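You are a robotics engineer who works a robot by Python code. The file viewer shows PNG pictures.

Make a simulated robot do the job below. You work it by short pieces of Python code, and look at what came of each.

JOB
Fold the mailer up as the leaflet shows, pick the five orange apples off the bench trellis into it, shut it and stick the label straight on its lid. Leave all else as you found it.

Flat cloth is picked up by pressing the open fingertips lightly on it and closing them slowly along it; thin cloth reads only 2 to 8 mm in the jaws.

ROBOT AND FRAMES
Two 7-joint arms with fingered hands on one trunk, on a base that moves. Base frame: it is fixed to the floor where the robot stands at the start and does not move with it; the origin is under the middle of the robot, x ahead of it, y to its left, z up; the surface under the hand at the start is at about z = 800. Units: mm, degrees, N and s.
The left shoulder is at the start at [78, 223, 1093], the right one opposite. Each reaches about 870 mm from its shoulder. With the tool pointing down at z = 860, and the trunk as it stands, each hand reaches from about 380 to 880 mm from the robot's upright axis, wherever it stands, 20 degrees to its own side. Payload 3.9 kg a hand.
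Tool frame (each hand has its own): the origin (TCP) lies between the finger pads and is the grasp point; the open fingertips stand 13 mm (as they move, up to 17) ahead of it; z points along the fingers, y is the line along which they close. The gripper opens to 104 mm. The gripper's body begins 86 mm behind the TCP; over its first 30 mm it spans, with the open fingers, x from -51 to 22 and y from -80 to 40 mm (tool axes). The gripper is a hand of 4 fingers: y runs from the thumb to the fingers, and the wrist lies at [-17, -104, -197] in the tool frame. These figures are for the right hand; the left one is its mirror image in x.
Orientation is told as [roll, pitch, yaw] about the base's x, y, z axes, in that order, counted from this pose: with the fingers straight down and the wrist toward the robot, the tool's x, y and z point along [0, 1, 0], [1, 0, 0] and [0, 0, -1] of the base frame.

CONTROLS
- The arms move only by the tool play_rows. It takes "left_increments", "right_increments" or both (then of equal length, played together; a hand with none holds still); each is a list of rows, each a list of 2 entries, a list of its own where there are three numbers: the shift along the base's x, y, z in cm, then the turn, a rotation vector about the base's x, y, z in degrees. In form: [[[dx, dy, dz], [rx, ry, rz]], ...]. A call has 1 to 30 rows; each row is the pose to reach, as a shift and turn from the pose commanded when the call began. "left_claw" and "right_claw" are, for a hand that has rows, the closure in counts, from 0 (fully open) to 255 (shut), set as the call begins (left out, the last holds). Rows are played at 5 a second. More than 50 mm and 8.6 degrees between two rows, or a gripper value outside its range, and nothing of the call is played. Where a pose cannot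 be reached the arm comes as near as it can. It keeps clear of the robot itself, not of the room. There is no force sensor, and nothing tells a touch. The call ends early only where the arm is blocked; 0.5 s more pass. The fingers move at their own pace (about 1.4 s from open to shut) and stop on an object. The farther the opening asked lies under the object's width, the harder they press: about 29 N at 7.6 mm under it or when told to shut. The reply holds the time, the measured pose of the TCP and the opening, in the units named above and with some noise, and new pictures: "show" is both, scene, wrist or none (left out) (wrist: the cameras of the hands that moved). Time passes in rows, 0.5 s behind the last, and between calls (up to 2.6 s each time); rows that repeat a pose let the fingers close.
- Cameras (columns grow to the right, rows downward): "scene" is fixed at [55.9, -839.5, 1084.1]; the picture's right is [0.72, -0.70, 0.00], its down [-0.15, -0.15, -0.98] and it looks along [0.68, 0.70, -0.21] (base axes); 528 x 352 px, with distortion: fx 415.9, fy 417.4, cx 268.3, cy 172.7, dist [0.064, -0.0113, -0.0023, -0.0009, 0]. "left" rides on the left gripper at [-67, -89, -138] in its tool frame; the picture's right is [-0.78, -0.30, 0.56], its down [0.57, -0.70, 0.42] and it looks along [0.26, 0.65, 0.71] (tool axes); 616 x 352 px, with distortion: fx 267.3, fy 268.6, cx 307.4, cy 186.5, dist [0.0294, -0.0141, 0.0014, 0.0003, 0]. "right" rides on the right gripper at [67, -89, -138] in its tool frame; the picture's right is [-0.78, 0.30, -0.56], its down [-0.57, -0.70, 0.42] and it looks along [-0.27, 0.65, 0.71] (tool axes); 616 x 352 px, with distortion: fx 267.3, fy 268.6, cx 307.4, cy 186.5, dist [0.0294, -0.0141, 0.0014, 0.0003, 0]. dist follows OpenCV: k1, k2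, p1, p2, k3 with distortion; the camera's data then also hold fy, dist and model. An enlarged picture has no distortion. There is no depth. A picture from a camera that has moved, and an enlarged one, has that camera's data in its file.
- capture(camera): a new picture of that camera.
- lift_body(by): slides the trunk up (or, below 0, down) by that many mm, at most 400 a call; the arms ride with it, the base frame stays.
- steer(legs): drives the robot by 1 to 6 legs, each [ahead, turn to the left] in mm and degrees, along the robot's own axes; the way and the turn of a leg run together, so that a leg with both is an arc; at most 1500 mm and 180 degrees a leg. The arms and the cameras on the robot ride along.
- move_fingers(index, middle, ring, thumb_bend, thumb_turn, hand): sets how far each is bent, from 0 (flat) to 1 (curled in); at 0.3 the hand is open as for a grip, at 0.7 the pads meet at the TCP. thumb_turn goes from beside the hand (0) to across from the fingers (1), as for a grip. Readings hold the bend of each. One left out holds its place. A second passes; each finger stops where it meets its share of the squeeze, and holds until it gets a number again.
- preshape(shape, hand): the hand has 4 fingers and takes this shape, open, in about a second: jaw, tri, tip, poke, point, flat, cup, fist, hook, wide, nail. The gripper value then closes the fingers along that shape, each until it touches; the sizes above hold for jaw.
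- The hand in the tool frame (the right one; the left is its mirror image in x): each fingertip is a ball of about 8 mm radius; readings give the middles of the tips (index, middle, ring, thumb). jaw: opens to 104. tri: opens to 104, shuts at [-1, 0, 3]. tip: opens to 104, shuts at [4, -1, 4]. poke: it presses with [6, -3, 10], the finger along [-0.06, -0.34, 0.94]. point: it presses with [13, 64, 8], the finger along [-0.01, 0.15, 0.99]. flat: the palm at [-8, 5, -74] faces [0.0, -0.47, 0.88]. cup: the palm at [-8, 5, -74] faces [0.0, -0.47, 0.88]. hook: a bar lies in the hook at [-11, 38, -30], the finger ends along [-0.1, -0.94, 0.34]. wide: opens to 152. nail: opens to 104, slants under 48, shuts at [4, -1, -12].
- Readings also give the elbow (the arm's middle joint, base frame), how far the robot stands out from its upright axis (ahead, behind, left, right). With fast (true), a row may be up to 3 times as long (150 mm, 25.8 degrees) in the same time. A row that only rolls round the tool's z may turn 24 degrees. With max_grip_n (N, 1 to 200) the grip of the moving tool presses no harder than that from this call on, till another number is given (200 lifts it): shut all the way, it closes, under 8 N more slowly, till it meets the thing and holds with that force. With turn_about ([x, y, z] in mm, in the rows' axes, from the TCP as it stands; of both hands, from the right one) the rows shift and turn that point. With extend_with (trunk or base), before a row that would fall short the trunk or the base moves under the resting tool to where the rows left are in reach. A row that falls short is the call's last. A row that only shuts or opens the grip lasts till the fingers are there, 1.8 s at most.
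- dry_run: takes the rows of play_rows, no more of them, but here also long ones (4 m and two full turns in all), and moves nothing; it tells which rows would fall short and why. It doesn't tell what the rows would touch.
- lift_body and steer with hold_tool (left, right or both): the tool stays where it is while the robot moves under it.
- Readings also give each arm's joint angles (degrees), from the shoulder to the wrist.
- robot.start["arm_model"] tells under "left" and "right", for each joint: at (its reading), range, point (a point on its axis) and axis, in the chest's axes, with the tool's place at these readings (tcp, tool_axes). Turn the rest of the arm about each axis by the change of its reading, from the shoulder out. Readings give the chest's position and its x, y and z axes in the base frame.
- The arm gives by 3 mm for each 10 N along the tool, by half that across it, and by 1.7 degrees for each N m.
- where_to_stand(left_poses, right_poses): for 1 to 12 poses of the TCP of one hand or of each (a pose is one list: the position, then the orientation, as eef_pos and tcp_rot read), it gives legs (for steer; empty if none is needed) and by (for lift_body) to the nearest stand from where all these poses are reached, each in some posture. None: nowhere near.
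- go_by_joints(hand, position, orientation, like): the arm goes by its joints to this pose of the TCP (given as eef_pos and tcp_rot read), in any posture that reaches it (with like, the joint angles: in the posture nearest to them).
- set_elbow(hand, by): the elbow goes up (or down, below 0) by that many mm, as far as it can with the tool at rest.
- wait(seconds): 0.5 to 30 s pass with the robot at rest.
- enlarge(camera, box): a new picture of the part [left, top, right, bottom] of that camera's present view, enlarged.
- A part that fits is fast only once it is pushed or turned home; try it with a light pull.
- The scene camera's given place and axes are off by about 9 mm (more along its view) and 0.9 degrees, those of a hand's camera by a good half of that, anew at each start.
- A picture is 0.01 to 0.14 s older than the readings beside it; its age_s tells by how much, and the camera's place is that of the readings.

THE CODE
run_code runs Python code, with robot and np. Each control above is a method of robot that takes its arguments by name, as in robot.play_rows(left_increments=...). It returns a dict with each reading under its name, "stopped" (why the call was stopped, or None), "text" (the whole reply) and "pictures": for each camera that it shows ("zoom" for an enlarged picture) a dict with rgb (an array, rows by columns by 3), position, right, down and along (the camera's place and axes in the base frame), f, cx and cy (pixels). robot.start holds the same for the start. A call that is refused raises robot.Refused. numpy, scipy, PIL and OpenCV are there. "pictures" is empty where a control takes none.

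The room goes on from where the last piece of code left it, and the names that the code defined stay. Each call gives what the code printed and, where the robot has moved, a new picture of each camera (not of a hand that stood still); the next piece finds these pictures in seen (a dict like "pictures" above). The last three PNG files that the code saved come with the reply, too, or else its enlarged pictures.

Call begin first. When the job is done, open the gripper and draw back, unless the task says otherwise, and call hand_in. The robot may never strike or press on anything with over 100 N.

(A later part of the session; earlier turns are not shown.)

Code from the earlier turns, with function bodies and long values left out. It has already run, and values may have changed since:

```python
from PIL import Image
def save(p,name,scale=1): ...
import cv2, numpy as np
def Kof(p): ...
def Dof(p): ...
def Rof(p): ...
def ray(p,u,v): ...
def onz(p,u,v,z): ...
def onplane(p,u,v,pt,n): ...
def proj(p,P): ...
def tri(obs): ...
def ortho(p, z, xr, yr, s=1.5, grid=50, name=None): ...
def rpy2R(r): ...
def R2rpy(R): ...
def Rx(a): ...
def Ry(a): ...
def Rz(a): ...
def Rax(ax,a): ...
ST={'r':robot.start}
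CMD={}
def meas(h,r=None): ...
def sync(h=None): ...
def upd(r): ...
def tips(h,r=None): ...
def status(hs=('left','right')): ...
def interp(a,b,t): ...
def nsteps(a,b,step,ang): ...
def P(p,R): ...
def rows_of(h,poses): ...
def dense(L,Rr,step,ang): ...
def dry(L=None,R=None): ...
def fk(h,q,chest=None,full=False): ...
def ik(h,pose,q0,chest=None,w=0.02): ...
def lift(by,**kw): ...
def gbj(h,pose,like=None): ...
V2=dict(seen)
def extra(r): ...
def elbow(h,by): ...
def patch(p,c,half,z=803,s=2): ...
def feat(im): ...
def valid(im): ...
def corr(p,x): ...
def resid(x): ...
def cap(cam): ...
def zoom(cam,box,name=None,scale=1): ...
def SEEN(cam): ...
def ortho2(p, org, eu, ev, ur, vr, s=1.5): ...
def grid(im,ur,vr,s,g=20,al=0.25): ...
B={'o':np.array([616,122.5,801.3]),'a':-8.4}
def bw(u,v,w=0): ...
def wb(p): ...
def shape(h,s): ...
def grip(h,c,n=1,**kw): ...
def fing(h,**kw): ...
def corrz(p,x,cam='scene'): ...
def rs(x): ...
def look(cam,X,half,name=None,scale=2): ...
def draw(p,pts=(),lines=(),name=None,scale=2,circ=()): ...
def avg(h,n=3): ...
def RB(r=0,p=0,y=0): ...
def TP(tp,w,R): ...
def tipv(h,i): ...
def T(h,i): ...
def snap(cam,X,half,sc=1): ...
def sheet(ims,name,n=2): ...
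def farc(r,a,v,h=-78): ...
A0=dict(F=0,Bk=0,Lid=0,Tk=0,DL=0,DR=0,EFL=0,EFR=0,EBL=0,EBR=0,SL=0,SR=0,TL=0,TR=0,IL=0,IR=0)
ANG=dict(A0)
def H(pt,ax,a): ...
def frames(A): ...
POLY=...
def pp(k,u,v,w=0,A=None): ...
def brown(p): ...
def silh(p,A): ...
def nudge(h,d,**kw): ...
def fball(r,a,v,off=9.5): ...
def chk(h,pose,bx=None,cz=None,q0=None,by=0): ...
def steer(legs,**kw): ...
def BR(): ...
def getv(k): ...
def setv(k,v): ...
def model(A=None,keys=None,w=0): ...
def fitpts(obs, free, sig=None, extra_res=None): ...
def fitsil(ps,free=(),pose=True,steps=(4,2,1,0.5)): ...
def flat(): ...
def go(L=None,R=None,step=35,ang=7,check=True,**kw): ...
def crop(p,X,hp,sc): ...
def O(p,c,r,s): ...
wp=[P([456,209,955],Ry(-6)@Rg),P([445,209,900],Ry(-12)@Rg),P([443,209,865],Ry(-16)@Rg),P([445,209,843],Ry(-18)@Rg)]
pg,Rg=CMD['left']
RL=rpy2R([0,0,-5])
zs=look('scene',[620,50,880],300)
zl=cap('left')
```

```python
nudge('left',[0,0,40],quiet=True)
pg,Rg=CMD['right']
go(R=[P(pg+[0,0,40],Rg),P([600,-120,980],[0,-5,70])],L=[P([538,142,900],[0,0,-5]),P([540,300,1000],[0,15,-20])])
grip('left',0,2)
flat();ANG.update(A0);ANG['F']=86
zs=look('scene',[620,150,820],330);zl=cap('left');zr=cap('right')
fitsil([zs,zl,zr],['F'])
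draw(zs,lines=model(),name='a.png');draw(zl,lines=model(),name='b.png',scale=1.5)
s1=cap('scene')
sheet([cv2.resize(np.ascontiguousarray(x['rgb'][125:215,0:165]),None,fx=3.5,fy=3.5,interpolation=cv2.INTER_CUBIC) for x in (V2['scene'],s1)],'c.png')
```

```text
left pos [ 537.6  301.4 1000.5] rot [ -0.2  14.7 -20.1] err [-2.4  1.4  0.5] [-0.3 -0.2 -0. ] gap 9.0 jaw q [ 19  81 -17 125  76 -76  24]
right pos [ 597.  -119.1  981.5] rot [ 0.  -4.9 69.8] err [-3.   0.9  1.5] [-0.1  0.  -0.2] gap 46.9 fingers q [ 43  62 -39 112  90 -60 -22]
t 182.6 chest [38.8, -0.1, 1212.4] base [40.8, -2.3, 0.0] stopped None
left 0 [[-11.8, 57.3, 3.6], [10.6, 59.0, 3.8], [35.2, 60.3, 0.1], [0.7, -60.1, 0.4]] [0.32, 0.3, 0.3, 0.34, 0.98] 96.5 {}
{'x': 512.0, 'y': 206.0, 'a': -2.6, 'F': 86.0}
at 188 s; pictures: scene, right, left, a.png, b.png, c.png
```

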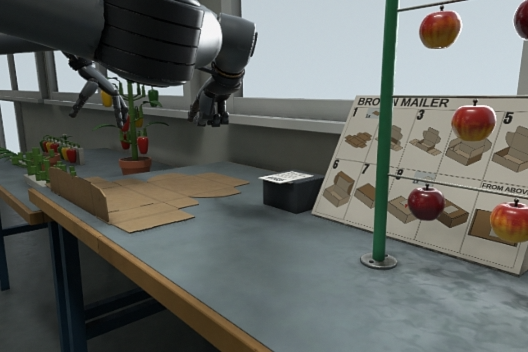

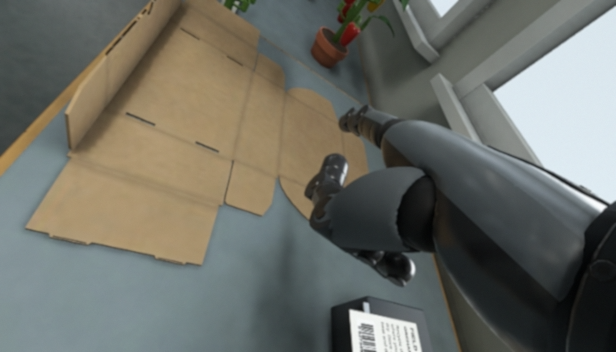

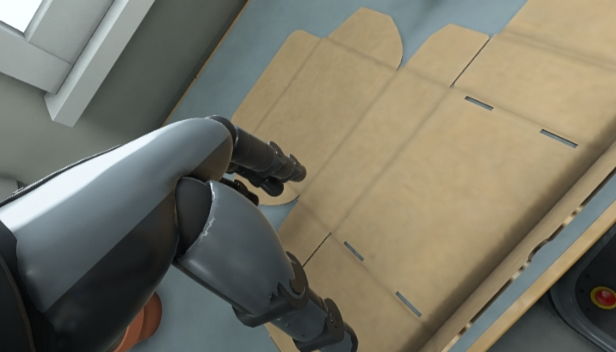

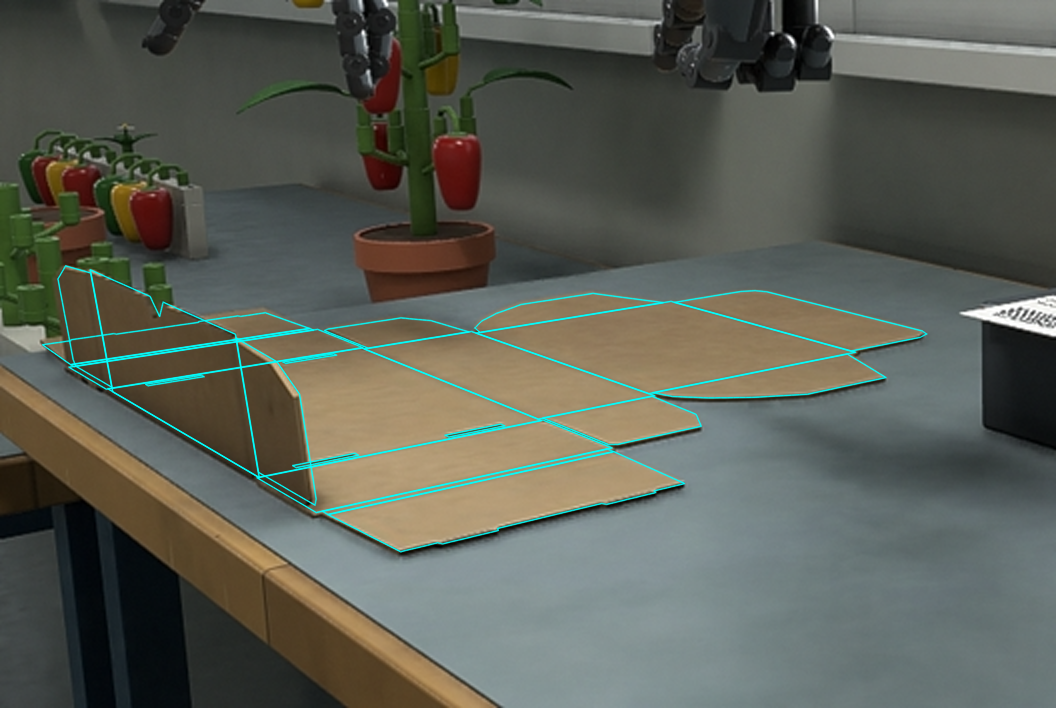

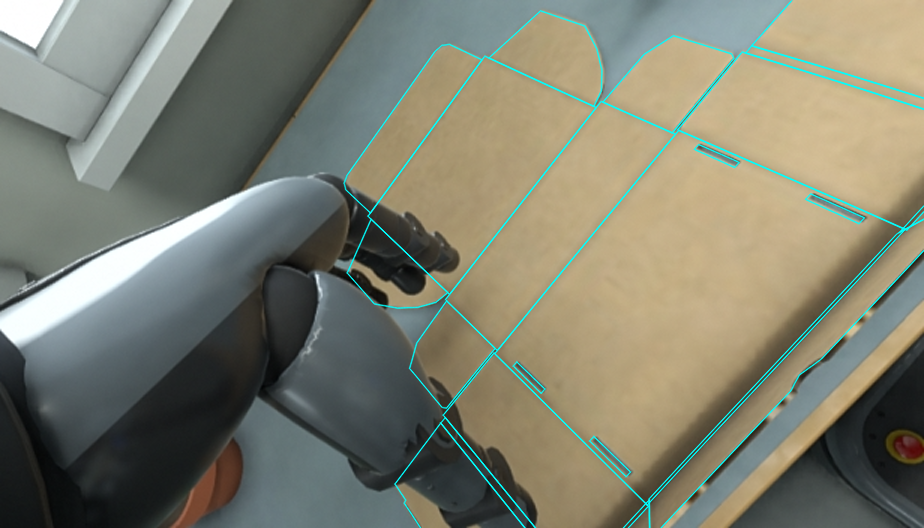

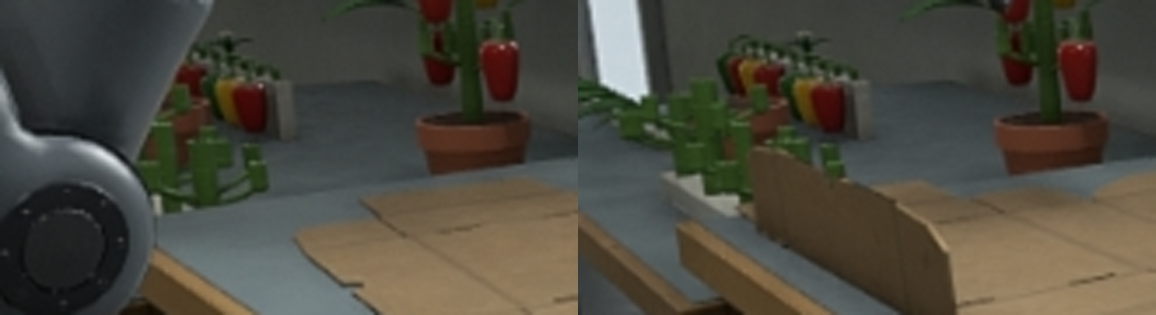

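```python
print(ST['r']['right_elbow'])
steer([[110,0]])
shape('right','nail')
grip('right',150,8)
for i in range(3): fing('right',index=0.0,middle=0.0,ring=0.0)
grip('left',170,2)
rt=tipv('right',3)
RR=RB(0,0,90);RL=RB(0,0,-20)
print(chk('right',TP(rt,bw(255,-200,6),RR)));print(chk('left',P(bw(258,20,8),RL)))
print(chk('left',P(bw(25,-20,8),RB(0,0,-40))))
```

```text
[286.4, -448.3, 1139.7]
{}
left pos [650.5 301.9 999.5] rot [ -0.1  14.9 -19.9] err [0. 0. 0.] [0. 0. 0.] gap 96.5 jaw q [ 19  81 -17 125  76 -76  24]
right pos [ 712.2 -118.1  980.9] rot [ 0.3 -4.7 70. ] err [0. 0. 0.] [0. 0. 0.] gap 46.9 fingers q [ 43  62 -39 112  91 -60 -22]
t 192.1 chest [152.7, 0.2, 1212.9] base [149.4, -3.4, 0.3] stopped None
right nail [[11.4, 57.2, 3.2], [-10.8, -3.3, -45.8], [-29.9, -6.5, -54.5], [0.2, -55.2, 3.0]] [0.32, 0.93, 0.95, 0.35, 0.98] 92.1
right 150 [[10.7, 28.1, -12.1], [-10.7, -3.3, -45.8], [-29.9, -6.5, -54.5], [0.6, -29.8, -13.2]] [0.64, 0.93, 0.95, 0.42, 1.0] 43.2 {}
right [[11.6, 54.2, -8.0], [-10.5, 12.0, -18.5], [-29.7, 6.0, -26.9], [0.6, -29.8, -13.2]] [0.38, 0.76, 0.79, 0.42, 1.0] {}
right [[15.9, 88.1, -19.1], [-11.2, 68.0, -5.6], [-35.0, 54.3, -9.1], [0.6, -29.8, -13.2]] [0.09, 0.26, 0.35, 0.41, 1.0] {}
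right [[16.9, 94.5, -23.8], [-11.2, 97.1, -13.3], [-38.6, 86.8, -15.5], [0.6, -29.8, -13.2]] [0.0, 0.07, 0.1, 0.41, 1.0] {}
left 170 [[-9.1, 25.3, 3.7], [10.6, 25.0, 3.4], [31.9, 25.3, -0.6], [-0.1, -26.3, 3.4]] [0.57, 0.57, 0.57, 0.59, 1.0] 32.7 {}
q [ 54.  22. -57.  65.  85. -58. -51.] e 0 0 elbow [ 483. -268. 1071.] wrist [772. -81. 991.]
q [ 25.  47. -40.  96.  41. -50.  20.] e 0 0 elbow [ 361.  411. 1037.] wrist [ 681.  270. 1006.]
q [-12.  65. -33. 136.  33. -44.  12.] e 0 0 elbow [ 199.  478. 1076.] wrist [ 471.  268. 1006.]
at 205 s; pictures: scene, right, left
```

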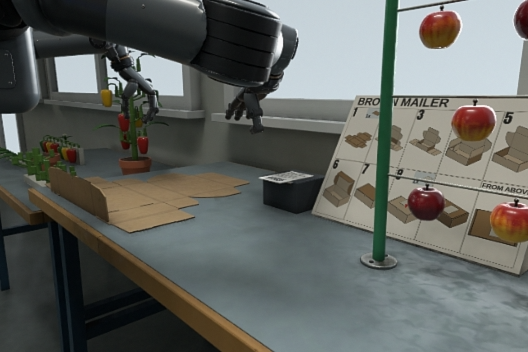

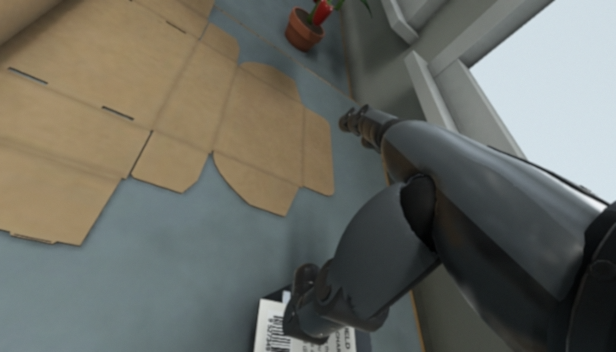

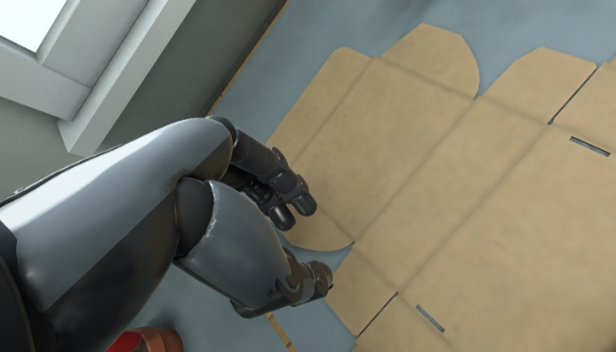

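```python
fing('right',index=0.0,middle=0.0,ring=0.0)
zl=cap('left');zr=cap('right');fitsil([zs,zl,zr],[],steps=(1,0.5))
RR=RB(0,0,90);RL=RB(0,0,0)
go(L=P(bw(255,14,80),RL),R=[TP(rt,bw(255,-200,150),RR)],quiet=True)
go(L=P(bw(255,14,20),RL),R=[TP(rt,bw(255,-200,20),RR)],quiet=True,step=25)
go(L=P(bw(255,14,7.5),RL),R=[TP(rt,bw(255,-198,5),RR)],step=4)
print(T('right',3),tipv('right',3),ST['r']['left_fingertips'])
z=look('scene',bw(255,-185,10),60);draw(z,name='a.png',circ=tips('right'),lines=model(keys=['DR']))
z=look('right',bw(255,-185,10),70);draw(z,name='b.png',circ=tips('right'),lines=model(keys=['DR']),scale=1.5);
```

```text
right [[16.9, 94.5, -23.8], [-10.2, 106.2, -20.1], [-39.2, 95.8, -24.4], [0.6, -29.8, -13.2]] [0.0, 0.0, 0.01, 0.41, 1.0] {}
{'x': 511.5, 'y': 206.0, 'a': -2.6}
left pos [765.5 206.5 816.9] rot [-0.1 -0.4 -2.8] err [-1.4 -1.8  7.9] [-0.1 -0.4 -0.2] gap 35.3 jaw q [ 26  47 -46  99  23 -57  51]
right pos [756.2  26.8 794.8] rot [-0.5 -0.1 87.6] err [-2.9  0.5  1.5] [ 0.1 -0.5  0.2] gap 111.9 fingers q [ 54  22 -57  66  85 -57 -50]
t 212.3 chest [149.4, 0.1, 1212.5] base [149.3, -3.4, 0.3] stopped None
[ 252.  -197.7    6.4] [  0.6 -29.8 -13.2] [[-9.1, 25.3, 3.7], [10.6, 25.0, 3.4], [31.9, 25.3, -0.6], [-0.1, -26.3, 3.4]]
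at 212 s; pictures: scene, right, left, a.png, b.png
```

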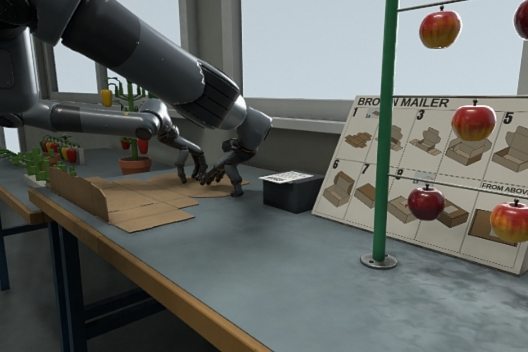

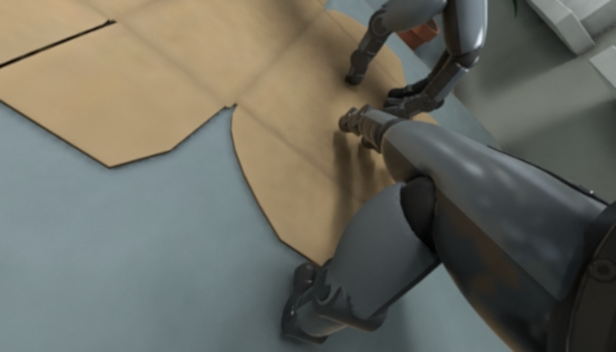

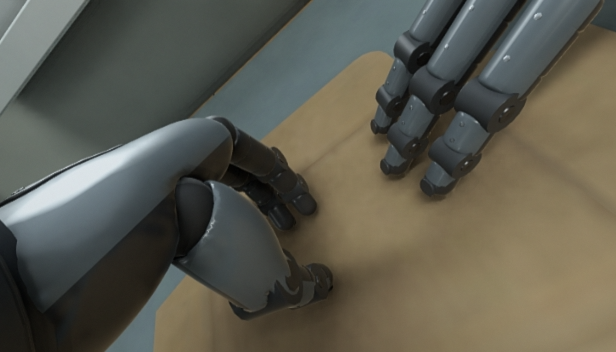

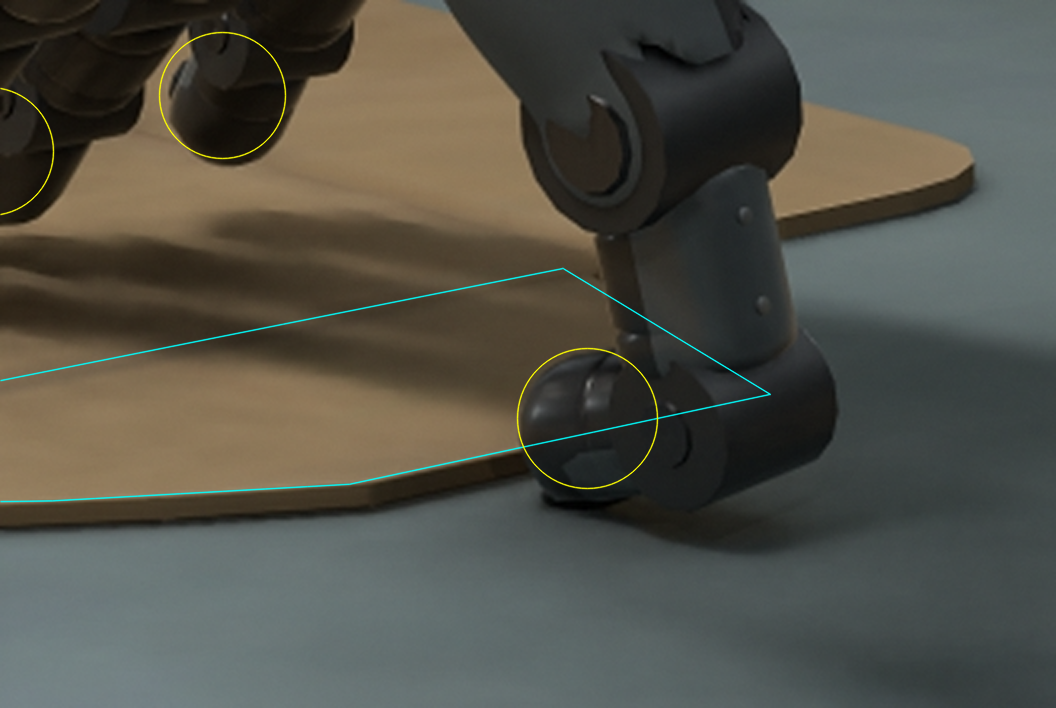

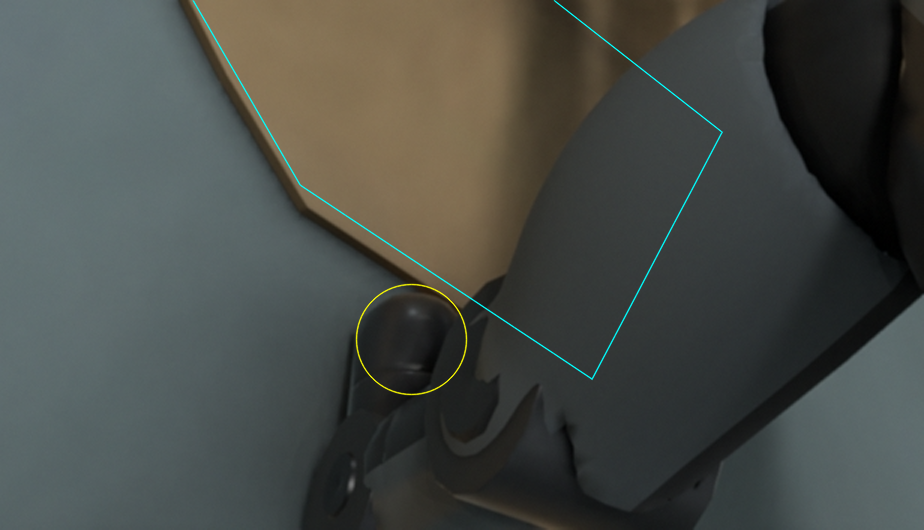

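```python
nt=rt+np.array([0,6.5,8.8])
go(R=TP(rt,bw(257,-185,5),RR),step=3,quiet=True);print(T('right',3),tipv('right',3))
def sarc(r,a,u,hv,s=-1): return bw(u,s*(hv+r*np.cos(np.radians(a))),-1.5+r*np.sin(np.radians(a)))
ims=[]
for aa in [[0,2,4,6,8,10],[13,16,19,22,25]]:
    go(R=[TP(nt,sarc(63.5,a,257,115),RR) for a in aa],quiet=True,step=6); print(aa[-1],T('right',3),wb(CMD['right'][0]+RR@rt),tipv('right',3))
    ims.append(snap('scene',bw(255,-170,20),70));ims.append(cap('right')['rgb'][:,40:568])
sheet(ims,'a.png')
```

```text
[ 253.9 -190.1    7. ] [  1.4 -30.9 -12.7]
10 [ 253.7 -190.    15.8] [ 257.  -184.    18.3] [  0.9 -32.4 -12.9]
25 [ 252.6 -180.6   35.5] [ 257.  -179.1   34.1] [  1.2 -30.9 -13. ]
at 217 s; pictures: scene, right, a.png
```

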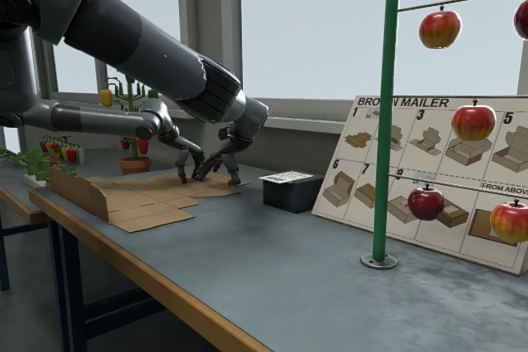

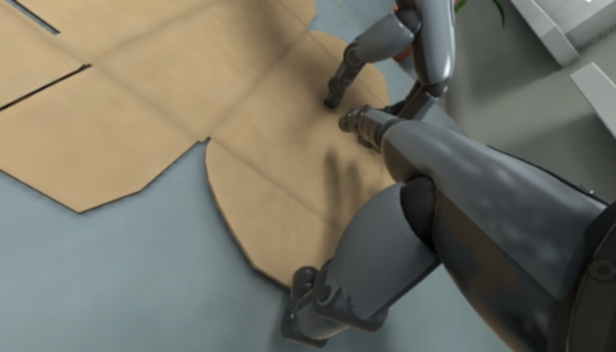

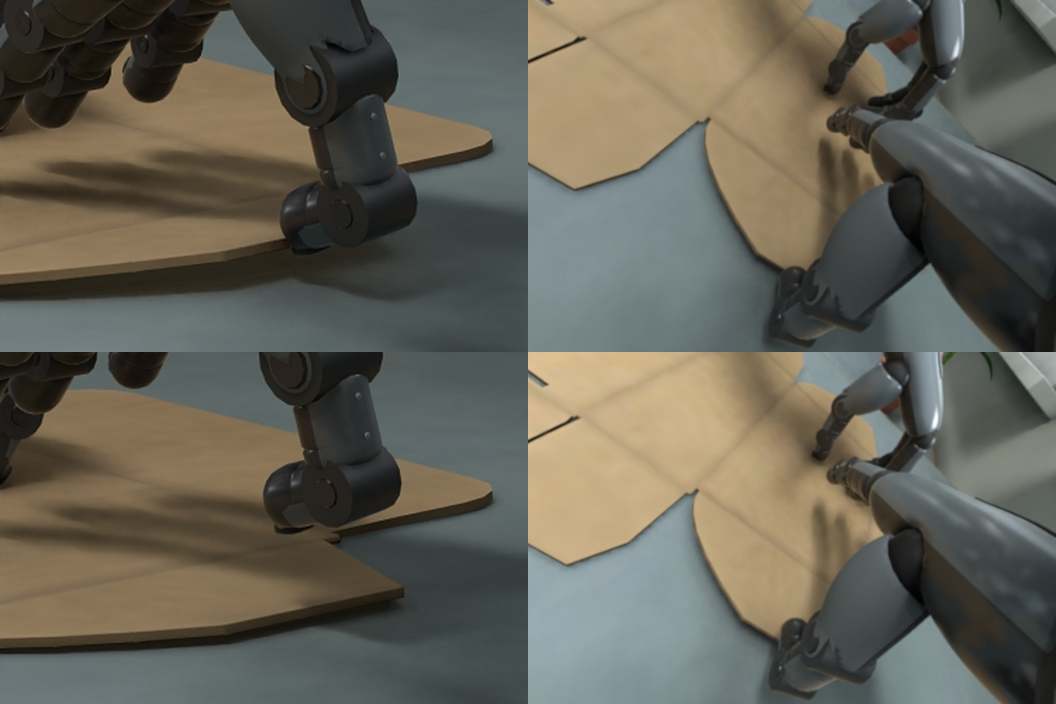

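```python
go(R=[TP(rt,bw(257,-200,35),RR),TP(rt,bw(257,-200,12),RR)],quiet=True,step=15)
go(R=TP(rt,bw(257,-199,4.5),RR),quiet=True,step=4)
go(R=TP(rt,bw(257,-183,5),RR),step=3,quiet=True);print(T('right',3),tipv('right',3))
ims=[snap('scene',bw(255,-180,10),45)]
for aa in [[0,2,4,6,8,10],[12,14,16,18],[20,22,24,26]]:
    go(R=[TP(nt,sarc(61.5,a,257,115),RR) for a in aa],quiet=True,step=6); print(aa[-1],T('right',3),wb(CMD['right'][0]+RR@rt),tipv('right',3))
    ims.append(snap('scene',bw(255,-180,20),45))
sheet(ims,'a.png')
```

```text
[ 254.4 -189.7    7.1] [  1.1 -31.7 -12.9]
10 [ 253.6 -189.3   15.3] [ 257.  -182.1   18. ] [  0.7 -33.1 -11.6]
18 [ 255.1 -188.2   23.3] [ 257.  -180.    26.3] [  0.7 -33.1 -11.6]
26 [ 254.8 -185.3   32.2] [ 257.  -176.8   34.3] [  0.7 -33.1 -11.6]
at 224 s; pictures: scene, a.png
```

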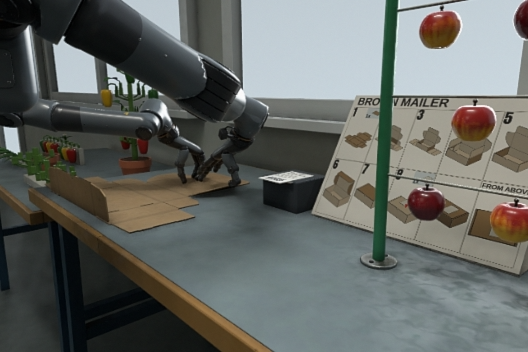

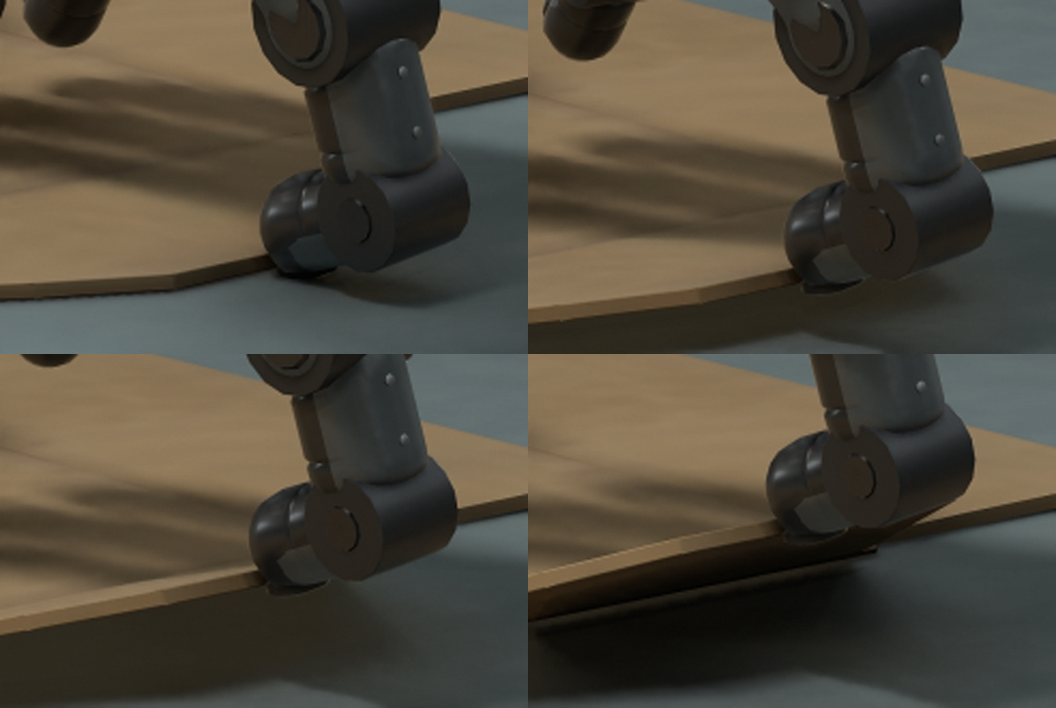

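```python
ims=[]
for aa in [[29,32,35,38,41,44],[47,50,53,56,59,62]]:
    go(R=[TP(nt,sarc(63,a,257,115),RR) for a in aa],quiet=True,step=6); print(aa[-1],T('right',3),wb(CMD['right'][0]+RR@rt),tipv('right',3),T('right',1))
    ims.append(snap('scene',bw(255,-160,30),90))
go(R=[TP(nt,sarc(72,60,257,115),RR),TP(nt,sarc(95,45,257,115),RR)],quiet=True,step=8)
ims.append(snap('scene',bw(255,-160,30),90))
ANG['DR']=25
zs=look('scene',[680,100,820],260);zl=cap('left');zr=cap('right');fitsil([zs,zl,zr],['DR'])
sheet(ims,'a.png');draw(zr,lines=model(),name='b.png',scale=1.5);
```

```text
44 [ 253.8 -168.1   50. ] [ 257.  -166.8   51.1] [  1.2 -30.9 -12.5] [264.9 -31.   57.9]
62 [ 252.8 -152.6   63.5] [ 257.  -151.1   62.9] [  1.2 -30.9 -12.5] [263.9 -15.5  71.4]
{'x': 511.5, 'y': 205.5, 'a': -2.6, 'DR': 2.5}
at 229 s; pictures: scene, right, left, a.png, b.png
```

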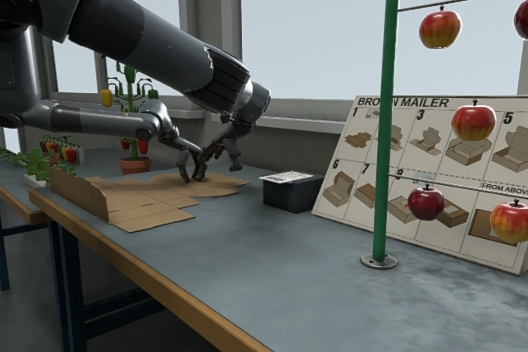

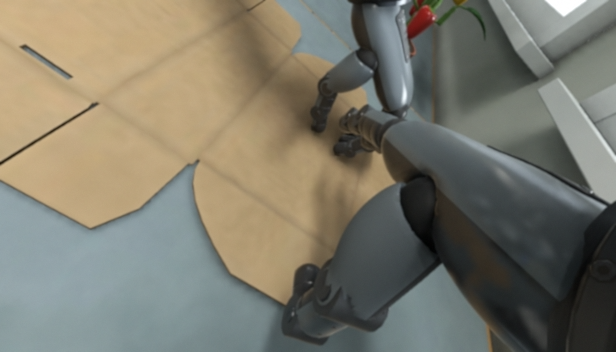

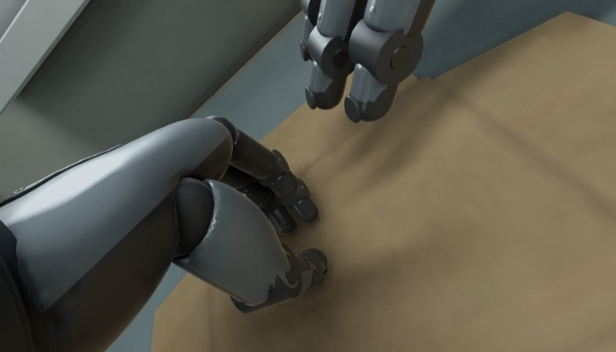

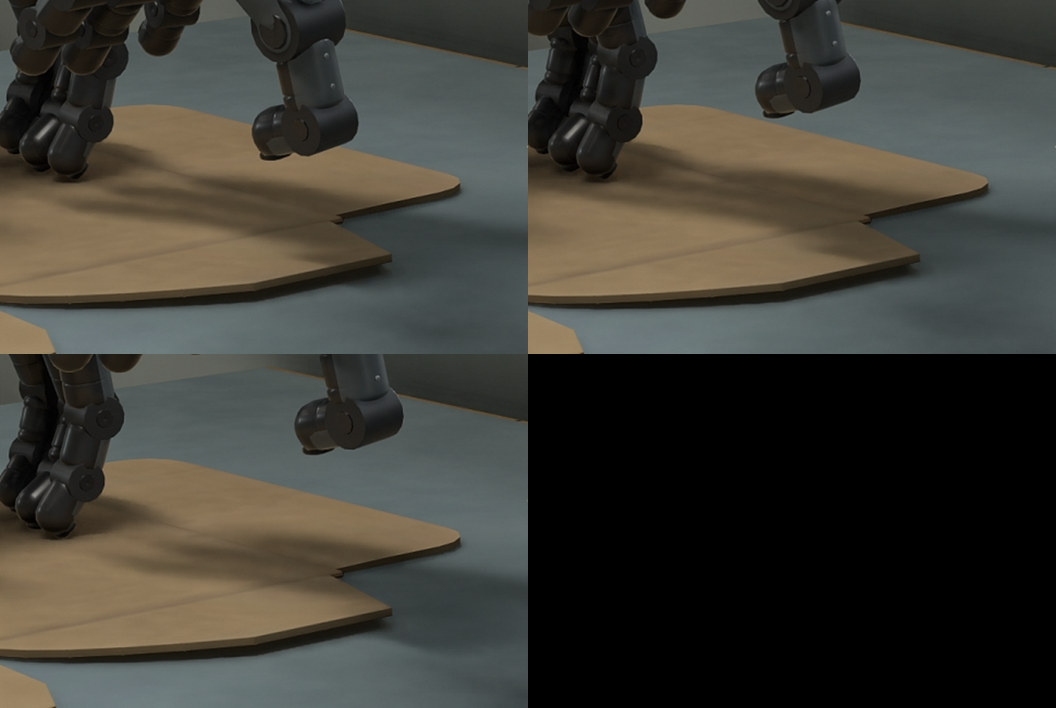

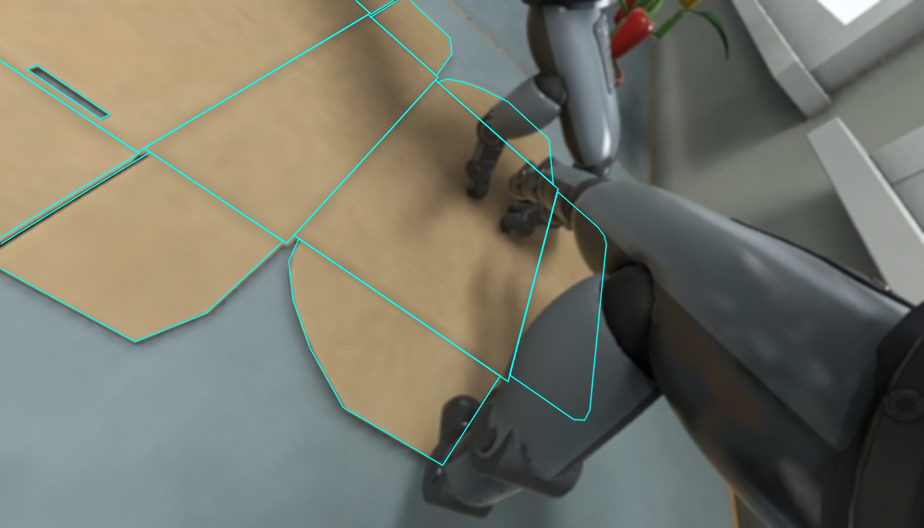

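```python
go(R=[TP(rt,bw(257,-202,45),RR),TP(rt,bw(257,-200,12),RR)],quiet=True,step=15)
go(R=TP(rt,bw(257,-199,4.5),RR),quiet=True,step=4)
wp=[TP(rt,bw(257,v,4.5),RR) for v in (-194,-189,-185,-183,-183)]
for a in [2,6,11,17,24,31,38,45,52,58]:
    wp.append(TP(nt,sarc(61.0,a,257,115),RB(0,-min(a,45)*0.3,90)))
go(R=wp,quiet=True,step=12,check=False);print(T('right',3),wb(CMD['right'][0]+CMD['right'][1]@rt),tipv('right',3))
z=look('scene',bw(255,-160,30),90,'a.png',1.5)
```

```text
[ 254.9 -161.5   59.4] [ 257.  -155.7   57.3] [ -0.4 -32.1 -13.3]
at 236 s; pictures: scene, right, left, a.png
```

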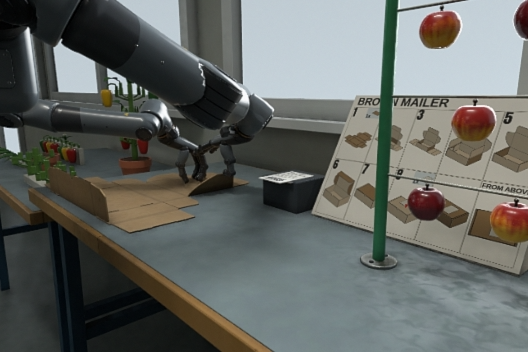

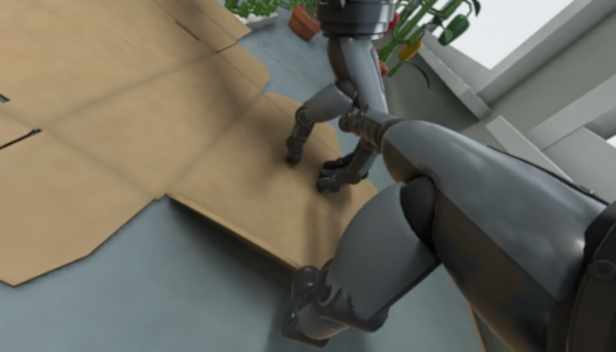

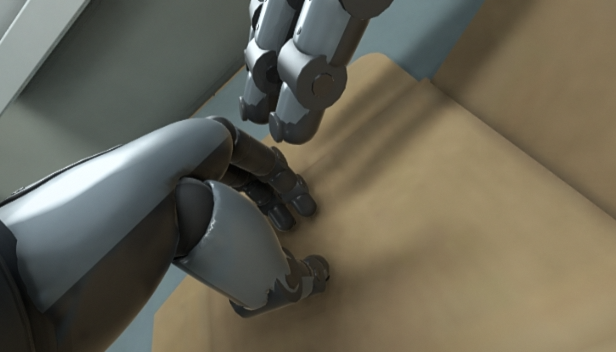

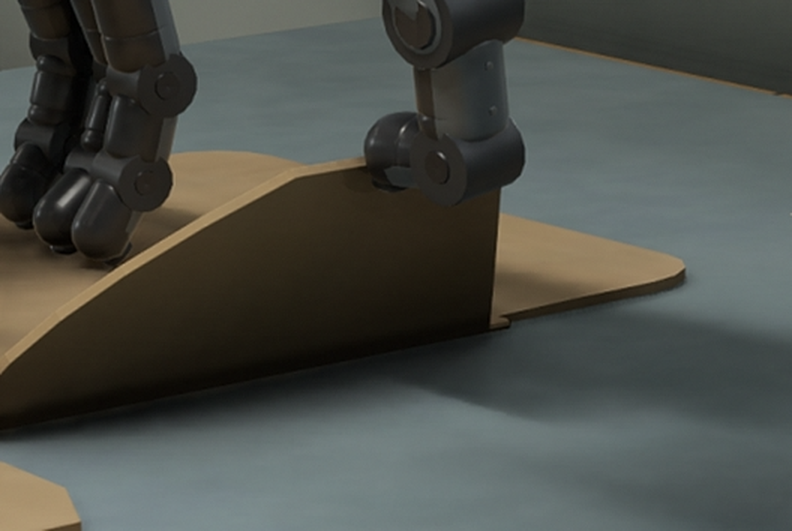

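```python
Rc=CMD['right'][1]
go(R=[TP(nt,sarc(72,56,257,115),Rc),TP(nt,sarc(95,42,257,115),RR)],quiet=True,step=8)
ANG['DR']=22
zs=look('scene',[680,100,820],260);zl=cap('left');zr=cap('right');fitsil([zs,zl,zr],['DR'])
def chain(base,tip,L,sgn,ratio):
    # planar 3-link in the tool y-z plane; sgn=+1 bulges to +y
    d=np.array(tip[1:])-np.array(base[1:]);D=np.linalg.norm(d);best=None
    for b in np.radians(np.arange(0,125,2.5)):
        a=np.array([0,b,b*(1+ratio)])*sgn
        pts=np.cumsum(np.array(L)[:,None]*np.stack([np.cos(a),np.sin(a)],1),0)
        e=abs(np.linalg.norm(pts[-1])-D)
        if best is None or e<best[0]: best=(e,pts)
    pts=best[1];th=np.arctan2(d[1],d[0])-np.arctan2(pts[-1][1],pts[-1][0])
    pts=pts@np.array([[np.cos(th),np.sin(th)],[-np.sin(th),np.cos(th)]])+np.array(base[1:])
    f=np.cumsum(L)/sum(L)
    return [np.r_[base[0]+(tip[0]-base[0])*f[i],pts[i]] for i in range(2)]+[np.array(tip,float)]
_hc={}
def hspheres(h,tp=None):
    tp=np.array(ST['r'][h+'_fingertips'] if tp is None else tp,float).copy()
    key=(h,tp.round().tobytes())
    if key in _hc: return _hc[key]
    m=1 if h=='right' else -1; tp[:,0]*=m;S=[]
    for x in (8,-12,-32):
        for y,z in [(-45,-113),(-28,-106),(-11,-99),(6,-92),(22,-84)]: S.append((x,y,z,16,'palm'))
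    S+=[(-17,-67,-140,39,'wring'),(-17,-85,-168,42,'wrist'),(-17,-104,-197,55,'wrist'),(71,-100,-150,24,'cam'),(40,-88,-146,12,'cam')]
    for i,(nm,b) in enumerate([('index',(12,23,-79)),('middle',(-11,27,-79)),('ring',(-33,23,-79)),('thumb',(4,-38,-92))]):
        J=[np.array(b,float)]+(chain(b,tp[i],(48,26,21),1,0.7) if i<3 else chain(b,tp[i],(46,34,22),-1,2.0 if tp[3][2]<-9 and tp[3][1]<-10 else 0.8))
        for j in range(3):
            for t in (0.33,0.66,1.0):
                r=8.5 if j==2 else (15 if (i==3 and j==0) else 10)
                S.append((*(J[j]+(J[j+1]-J[j])*t),r,nm+('tip' if j==2 else '')))
    C=np.array([s[:3] for s in S],float);C[:,0]*=m
    _hc[key]=(C,np.array([s[3] for s in S],float),[s[4] for s in S]);return _hc[key]
def polydist(Q,pl):
    pl=np.array(pl,float);a=pl;b=np.roll(pl,-1,0);q=Q[:,None,:2]
    t=np.clip(((q-a)*(b-a)).sum(-1)/((b-a)**2).sum(-1),0,1);d=np.linalg.norm(q-(a+t[...,None]*(b-a)),axis=-1).min(1)
    ins=np.array([cv2.pointPolygonTest(pl.astype(np.float32),(float(x),float(y)),False)>0 for x,y in Q[:,:2]])
    d[ins]=0;return np.hypot(d,np.maximum(abs(Q[:,2]+1.5)-1.5,0))
def boxd(W,lo,hi): return np.linalg.norm(np.maximum(np.maximum(np.array(lo)-W,W-np.array(hi)),0),axis=1)
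def clear(h,pose,A=None,tp=None,other=None,thr=10,skip=()):
    C,r,nm=hspheres(h,tp);W=C@pose[1].T+pose[0];F=frames(A or ANG);Q=(W-B['o'])@BR();D={}
    for k,pl in POLY.items():
        M=F[k];D[k]=polydist((Q-M[:3,3])@M[:3,:3],pl)-r
    D['table']=boxd(W,[372,-1100,700],[1080,485,799])-r;D['printer']=boxd(W,[752,-236,799],[870,-113,874])-r;D['label']=boxd(W,[719,-212,872],[840,-131,876])-r
    if other is not None:
        oh='left' if h=='right' else 'right';op,otp=(other if len(other[1])==4 else (other,None))
        C2,r2,n2=hspheres(oh,otp);W2=C2@op[1].T+op[0]
        D['other']=(np.linalg.norm(W[:,None]-W2[None],axis=-1)-r2[None]).min(1)-r
    out={}
    for k,d in D.items():
        if k in skip: continue
        for n,x in zip(nm,d):
            if x<thr: out[k+':'+n]=min(out.get(k+':'+n,99),int(round(x)))
    return out
def drawhand(p,h,scale=2,name=None,im=None):
    C,r,nm=hspheres(h);ps=meas(h);W=C@ps[1].T+ps[0];im=draw(p,scale=scale) if im is None else im
    for X,rr in zip(W,r):
        uv=(proj(p,X)[0]+0.5)*scale-0.5;d=(X-p['position'])@np.array(p['along'])
        if d>10 and uv[0]>-3000: cv2.circle(im,tuple(np.round(uv).astype(int)),int(rr*p['f']/d*scale),(255,255,0),1,cv2.LINE_AA)
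    if name: Image.fromarray(im).save(name)
    return im
zs=look('scene',[740,100,900],260)
drawhand(zs,'left',name='a.png',im=drawhand(zs,'right',im=draw(zs,lines=model())));
```

```text
{'x': 510.5, 'y': 205.5, 'a': -2.2, 'DR': 24.2}
at 237 s; pictures: scene, right, a.png
```

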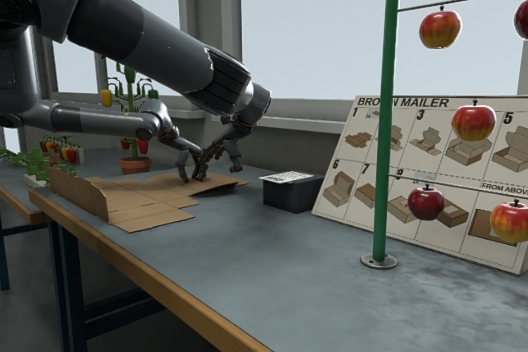

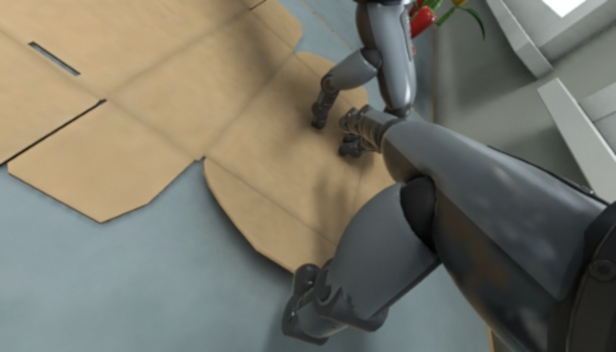

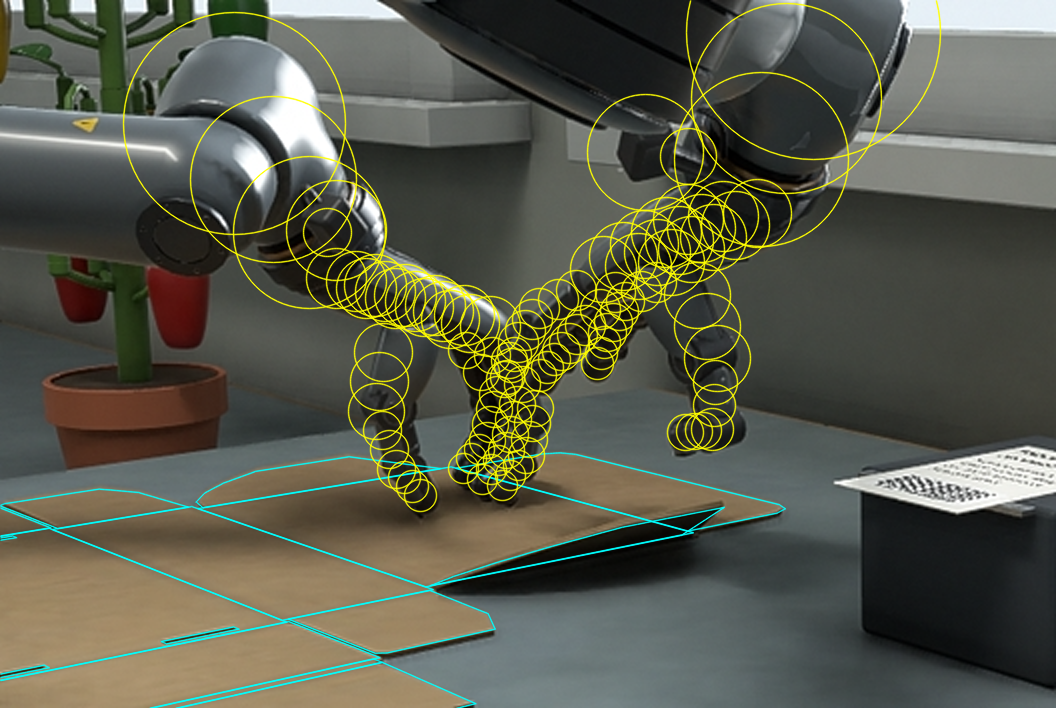

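```python
def Mk(t): return min(t,20+0.2*t)
def liftpose(th):
    A=dict(ANG);m=Mk(th)+4*np.cos(np.radians(th))*(th>0);A['Bk']=th;A['Lid']=0.52*m-3*np.cos(np.radians(th))*(th>0);A['DR']=24+0.48*m
    X=bw(*pp('DR',248,-167,-12,A));ro=min(0.6*(th+A['Lid']),60);pi=-min(th*1.2,20)
    return TP(rt,X,BR()@Ry(-ro)@rpy2R([0,pi,90])),A
for yw,u in [(0,15),(-20,10),(-30,8)]:
    HL=P(bw(u,-15,8),RB(0,0,yw));print(yw,chk('left',HL),clear('left',HL,liftpose(90)[1],thr=15,skip=('floor','table')))
HL=P(bw(10,-15,8),RB(0,0,-20))
for th in [0,5,10,20,35,50,70,90]:
    ps,A=liftpose(th);print(th,wb(ps[0]+ps[1]@rt),chk('right',ps),clear('right',ps,A,other=HL))
```

```text
0 q [-13.  60. -44. 137.  -6. -63.  66.] e 0 0 elbow [ 185.  461. 1050.] wrist [ 421.  211. 1006.] {'Bk:index': 8, 'Bk:middle': 6, 'Bk:ring': 5}
-20 q [-11.  71. -43. 138.   5. -46.  52.] e 0 0 elbow [ 199.  489. 1098.] wrist [ 430.  245. 1006.] {'Bk:middle': 10, 'Bk:ring': 2, 'Lid:palm': 14}
-30 q [ -7.  77. -47. 137.  11. -38.  46.] e 0 0 elbow [ 218.  501. 1128.] wrist [ 438.  260. 1006.] {'Bk:middle': 14, 'Bk:ring': 3, 'Lid:palm': 13}
0 [ 248.  -166.8   10.1] q [ 56.  19. -59.  63.  84. -56. -48.] e 0 0 elbow [ 487. -246. 1075.] wrist [767. -46. 995.] {'Lid:middletip': 8, 'DR:thumb': 4, 'DR:thumbtip': 2, 'table:thumb': 6, 'table:thumbtip': 3}
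5 [ 245.3 -165.8   31. ] q [ 53.  24. -56.  73.  84. -52. -48.] e 0 0 elbow [ 477. -278. 1068.] wrist [ 751.  -63. 1008.] {'DR:thumb': 7, 'DR:thumbtip': 2}
10 [ 239.7 -165.1   51. ] q [ 48.  28. -54.  82.  83. -48. -50.] e 0 0 elbow [ 464. -304. 1059.] wrist [ 732.  -79. 1017.] {'DR:thumb': 9, 'DR:thumbtip': 2}
20 [ 221.1 -163.5   87.8] q [ 41.  34. -50.  97.  80. -42. -52.] e 0 0 elbow [ 436. -340. 1046.] wrist [ 692.  -98. 1034.] {'DR:thumbtip': 2}
35 [ 186.1 -162.2  125.8] q [ 34.  37. -49. 113.  60. -40. -44.] e 0 0 elbow [ 403. -362. 1028.] wrist [ 629.  -94. 1064.] {'DR:thumbtip': 2}
50 [ 146.  -161.7  149.5] q [ 23.  36. -47. 124.  42. -42. -43.] e 0 0 elbow [ 359. -363.  996.] wrist [ 566.  -91. 1076.] {'DR:thumbtip': 2}
70 [  85.6 -161.1  161.9] q [  8.  32. -50. 135.  19. -41. -49.] e 0 0 elbow [ 280. -354.  960.] wrist [ 479.  -88. 1067.] {'DR:thumbtip': 1}
90 [  25.3 -160.6  151.1] q [ -8.  30. -57. 139.   4. -35. -58.] e 0 0 elbow [ 194. -344.  950.] wrist [ 406.  -84. 1041.] {'DR:thumbtip': 1}
at 237 s; pictures: none, as the robot has not moved
```

```python
nudge('left',[0,0,70],quiet=True)
grip('left',225,2)
RLh=RB(0,0,-10)
go(L=[P(bw(8,-15,90),RLh)],quiet=True)
go(L=[P(bw(8,-15,22),RLh)],quiet=True,step=25)
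go(L=[P(bw(8,-15,9.5),RLh)],step=5)
ps,A=liftpose(0)
go(R=[TP(rt,bw(248,-200,30),RR),TP(rt,bw(248,-198,9.5),RR),TP(rt,bw(248,-167,9.5),RR)],step=10,quiet=True)
print(T('right',3),tipv('right',3))
go(R=[liftpose(t)[0] for t in (2,5,10,15,20,25,30)],step=10,ang=4);print(T('right',3),tipv('right',3))
ANG.update(liftpose(30)[1])
zs=look('scene',[640,100,900],280);zl=cap('left');fitsil([zs,zl],['Bk','Lid','DR'])
draw(zs,lines=model(),name='a.png');
```

```text
left 225 [[-8.4, 13.9, 4.1], [11.1, 14.2, 4.2], [30.7, 14.4, -0.4], [0.5, -15.3, 3.1]] [0.65, 0.65, 0.65, 0.65, 1.0] 11.1 {}
Traceback (most recent call last):
  File "code63", line 5, in <module>
    go(L=[P(bw(8,-15,90),RLh)],quiet=True)
    ~~^^^^^^^^^^^^^^^^^^^^^^^^^^^^^^^^^^^^
  File "code42", line 10, in go
    raise RuntimeError('DRY: '+' | '.join(l[:330] for l in t.split('\n') if 'fall short' in l))
RuntimeError: DRY: left hand would fall short: row 8 (row 8: the arm would meet the robot's body; short by 19.0 mm and 1.0 degrees; another posture of the arm reaches the last pose; with extend_with the robot looks for a place from which the rows are in reach)
at 239 s; pictures: scene, left
```

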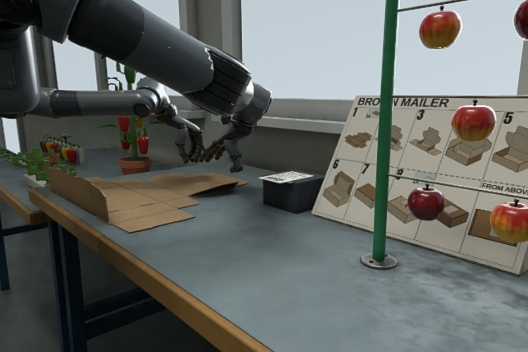

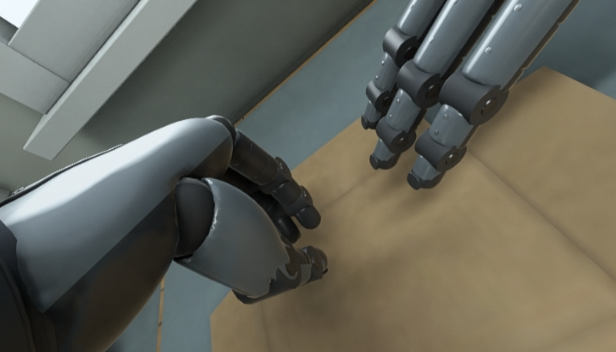

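```python
go(L=[P(bw(100,-5,50),RLh),P(bw(8,-15,22),RLh)],quiet=True,step=25)
go(L=[P(bw(8,-15,9.5),RLh)],step=5)
ps,A=liftpose(0)
go(R=[TP(rt,bw(248,-200,30),RR),TP(rt,bw(248,-198,9.5),RR),TP(rt,bw(248,-167,9.5),RR)],step=10,quiet=True)
print(T('right',3),tipv('right',3))
go(R=[liftpose(t)[0] for t in (2,5,10,15,20,25,30)],step=10,ang=4);print(T('right',3),tipv('right',3))
ANG.update(liftpose(30)[1])
zs=look('scene',[640,100,900],280);zl=cap('left');fitsil([zs,zl],['Bk','Lid','DR'])
draw(zs,lines=model(),name='a.png');
```

```text
left pos [516.7 189.1 817.2] rot [ -0.2  -0.2 -12.1] err [-1.2 -1.1  6.2] [-0.2 -0.2  0.1] gap 10.4 jaw q [-14  66 -43 139  -2 -54  61]
t 243.1 chest [150.7, -0.1, 1213.1] base [149.3, -3.4, 0.3] stopped None
[ 243.7 -168.4    9.4] [  1.7 -31.1 -12.5]
right pos [701.7  66.9 916.3] rot [-27.2 -18.3  97. ] err [-3.  -1.3  1.1] [ 0.4 -0.1  0.2] gap 112.6 fingers q [ 38  39 -52 109  67 -37 -44]
t 250.2 chest [150.7, -0.2, 1212.8] base [149.3, -3.4, 0.3] stopped None
[ 194.4 -164.8  114.9] [  1.7 -31.1 -12.5]
{'x': 512.5, 'y': 207.0, 'a': -3.2, 'Bk': 6.0, 'Lid': -8.3, 'DR': 21.6}
at 250 s; pictures: scene, right, left, a.png
```

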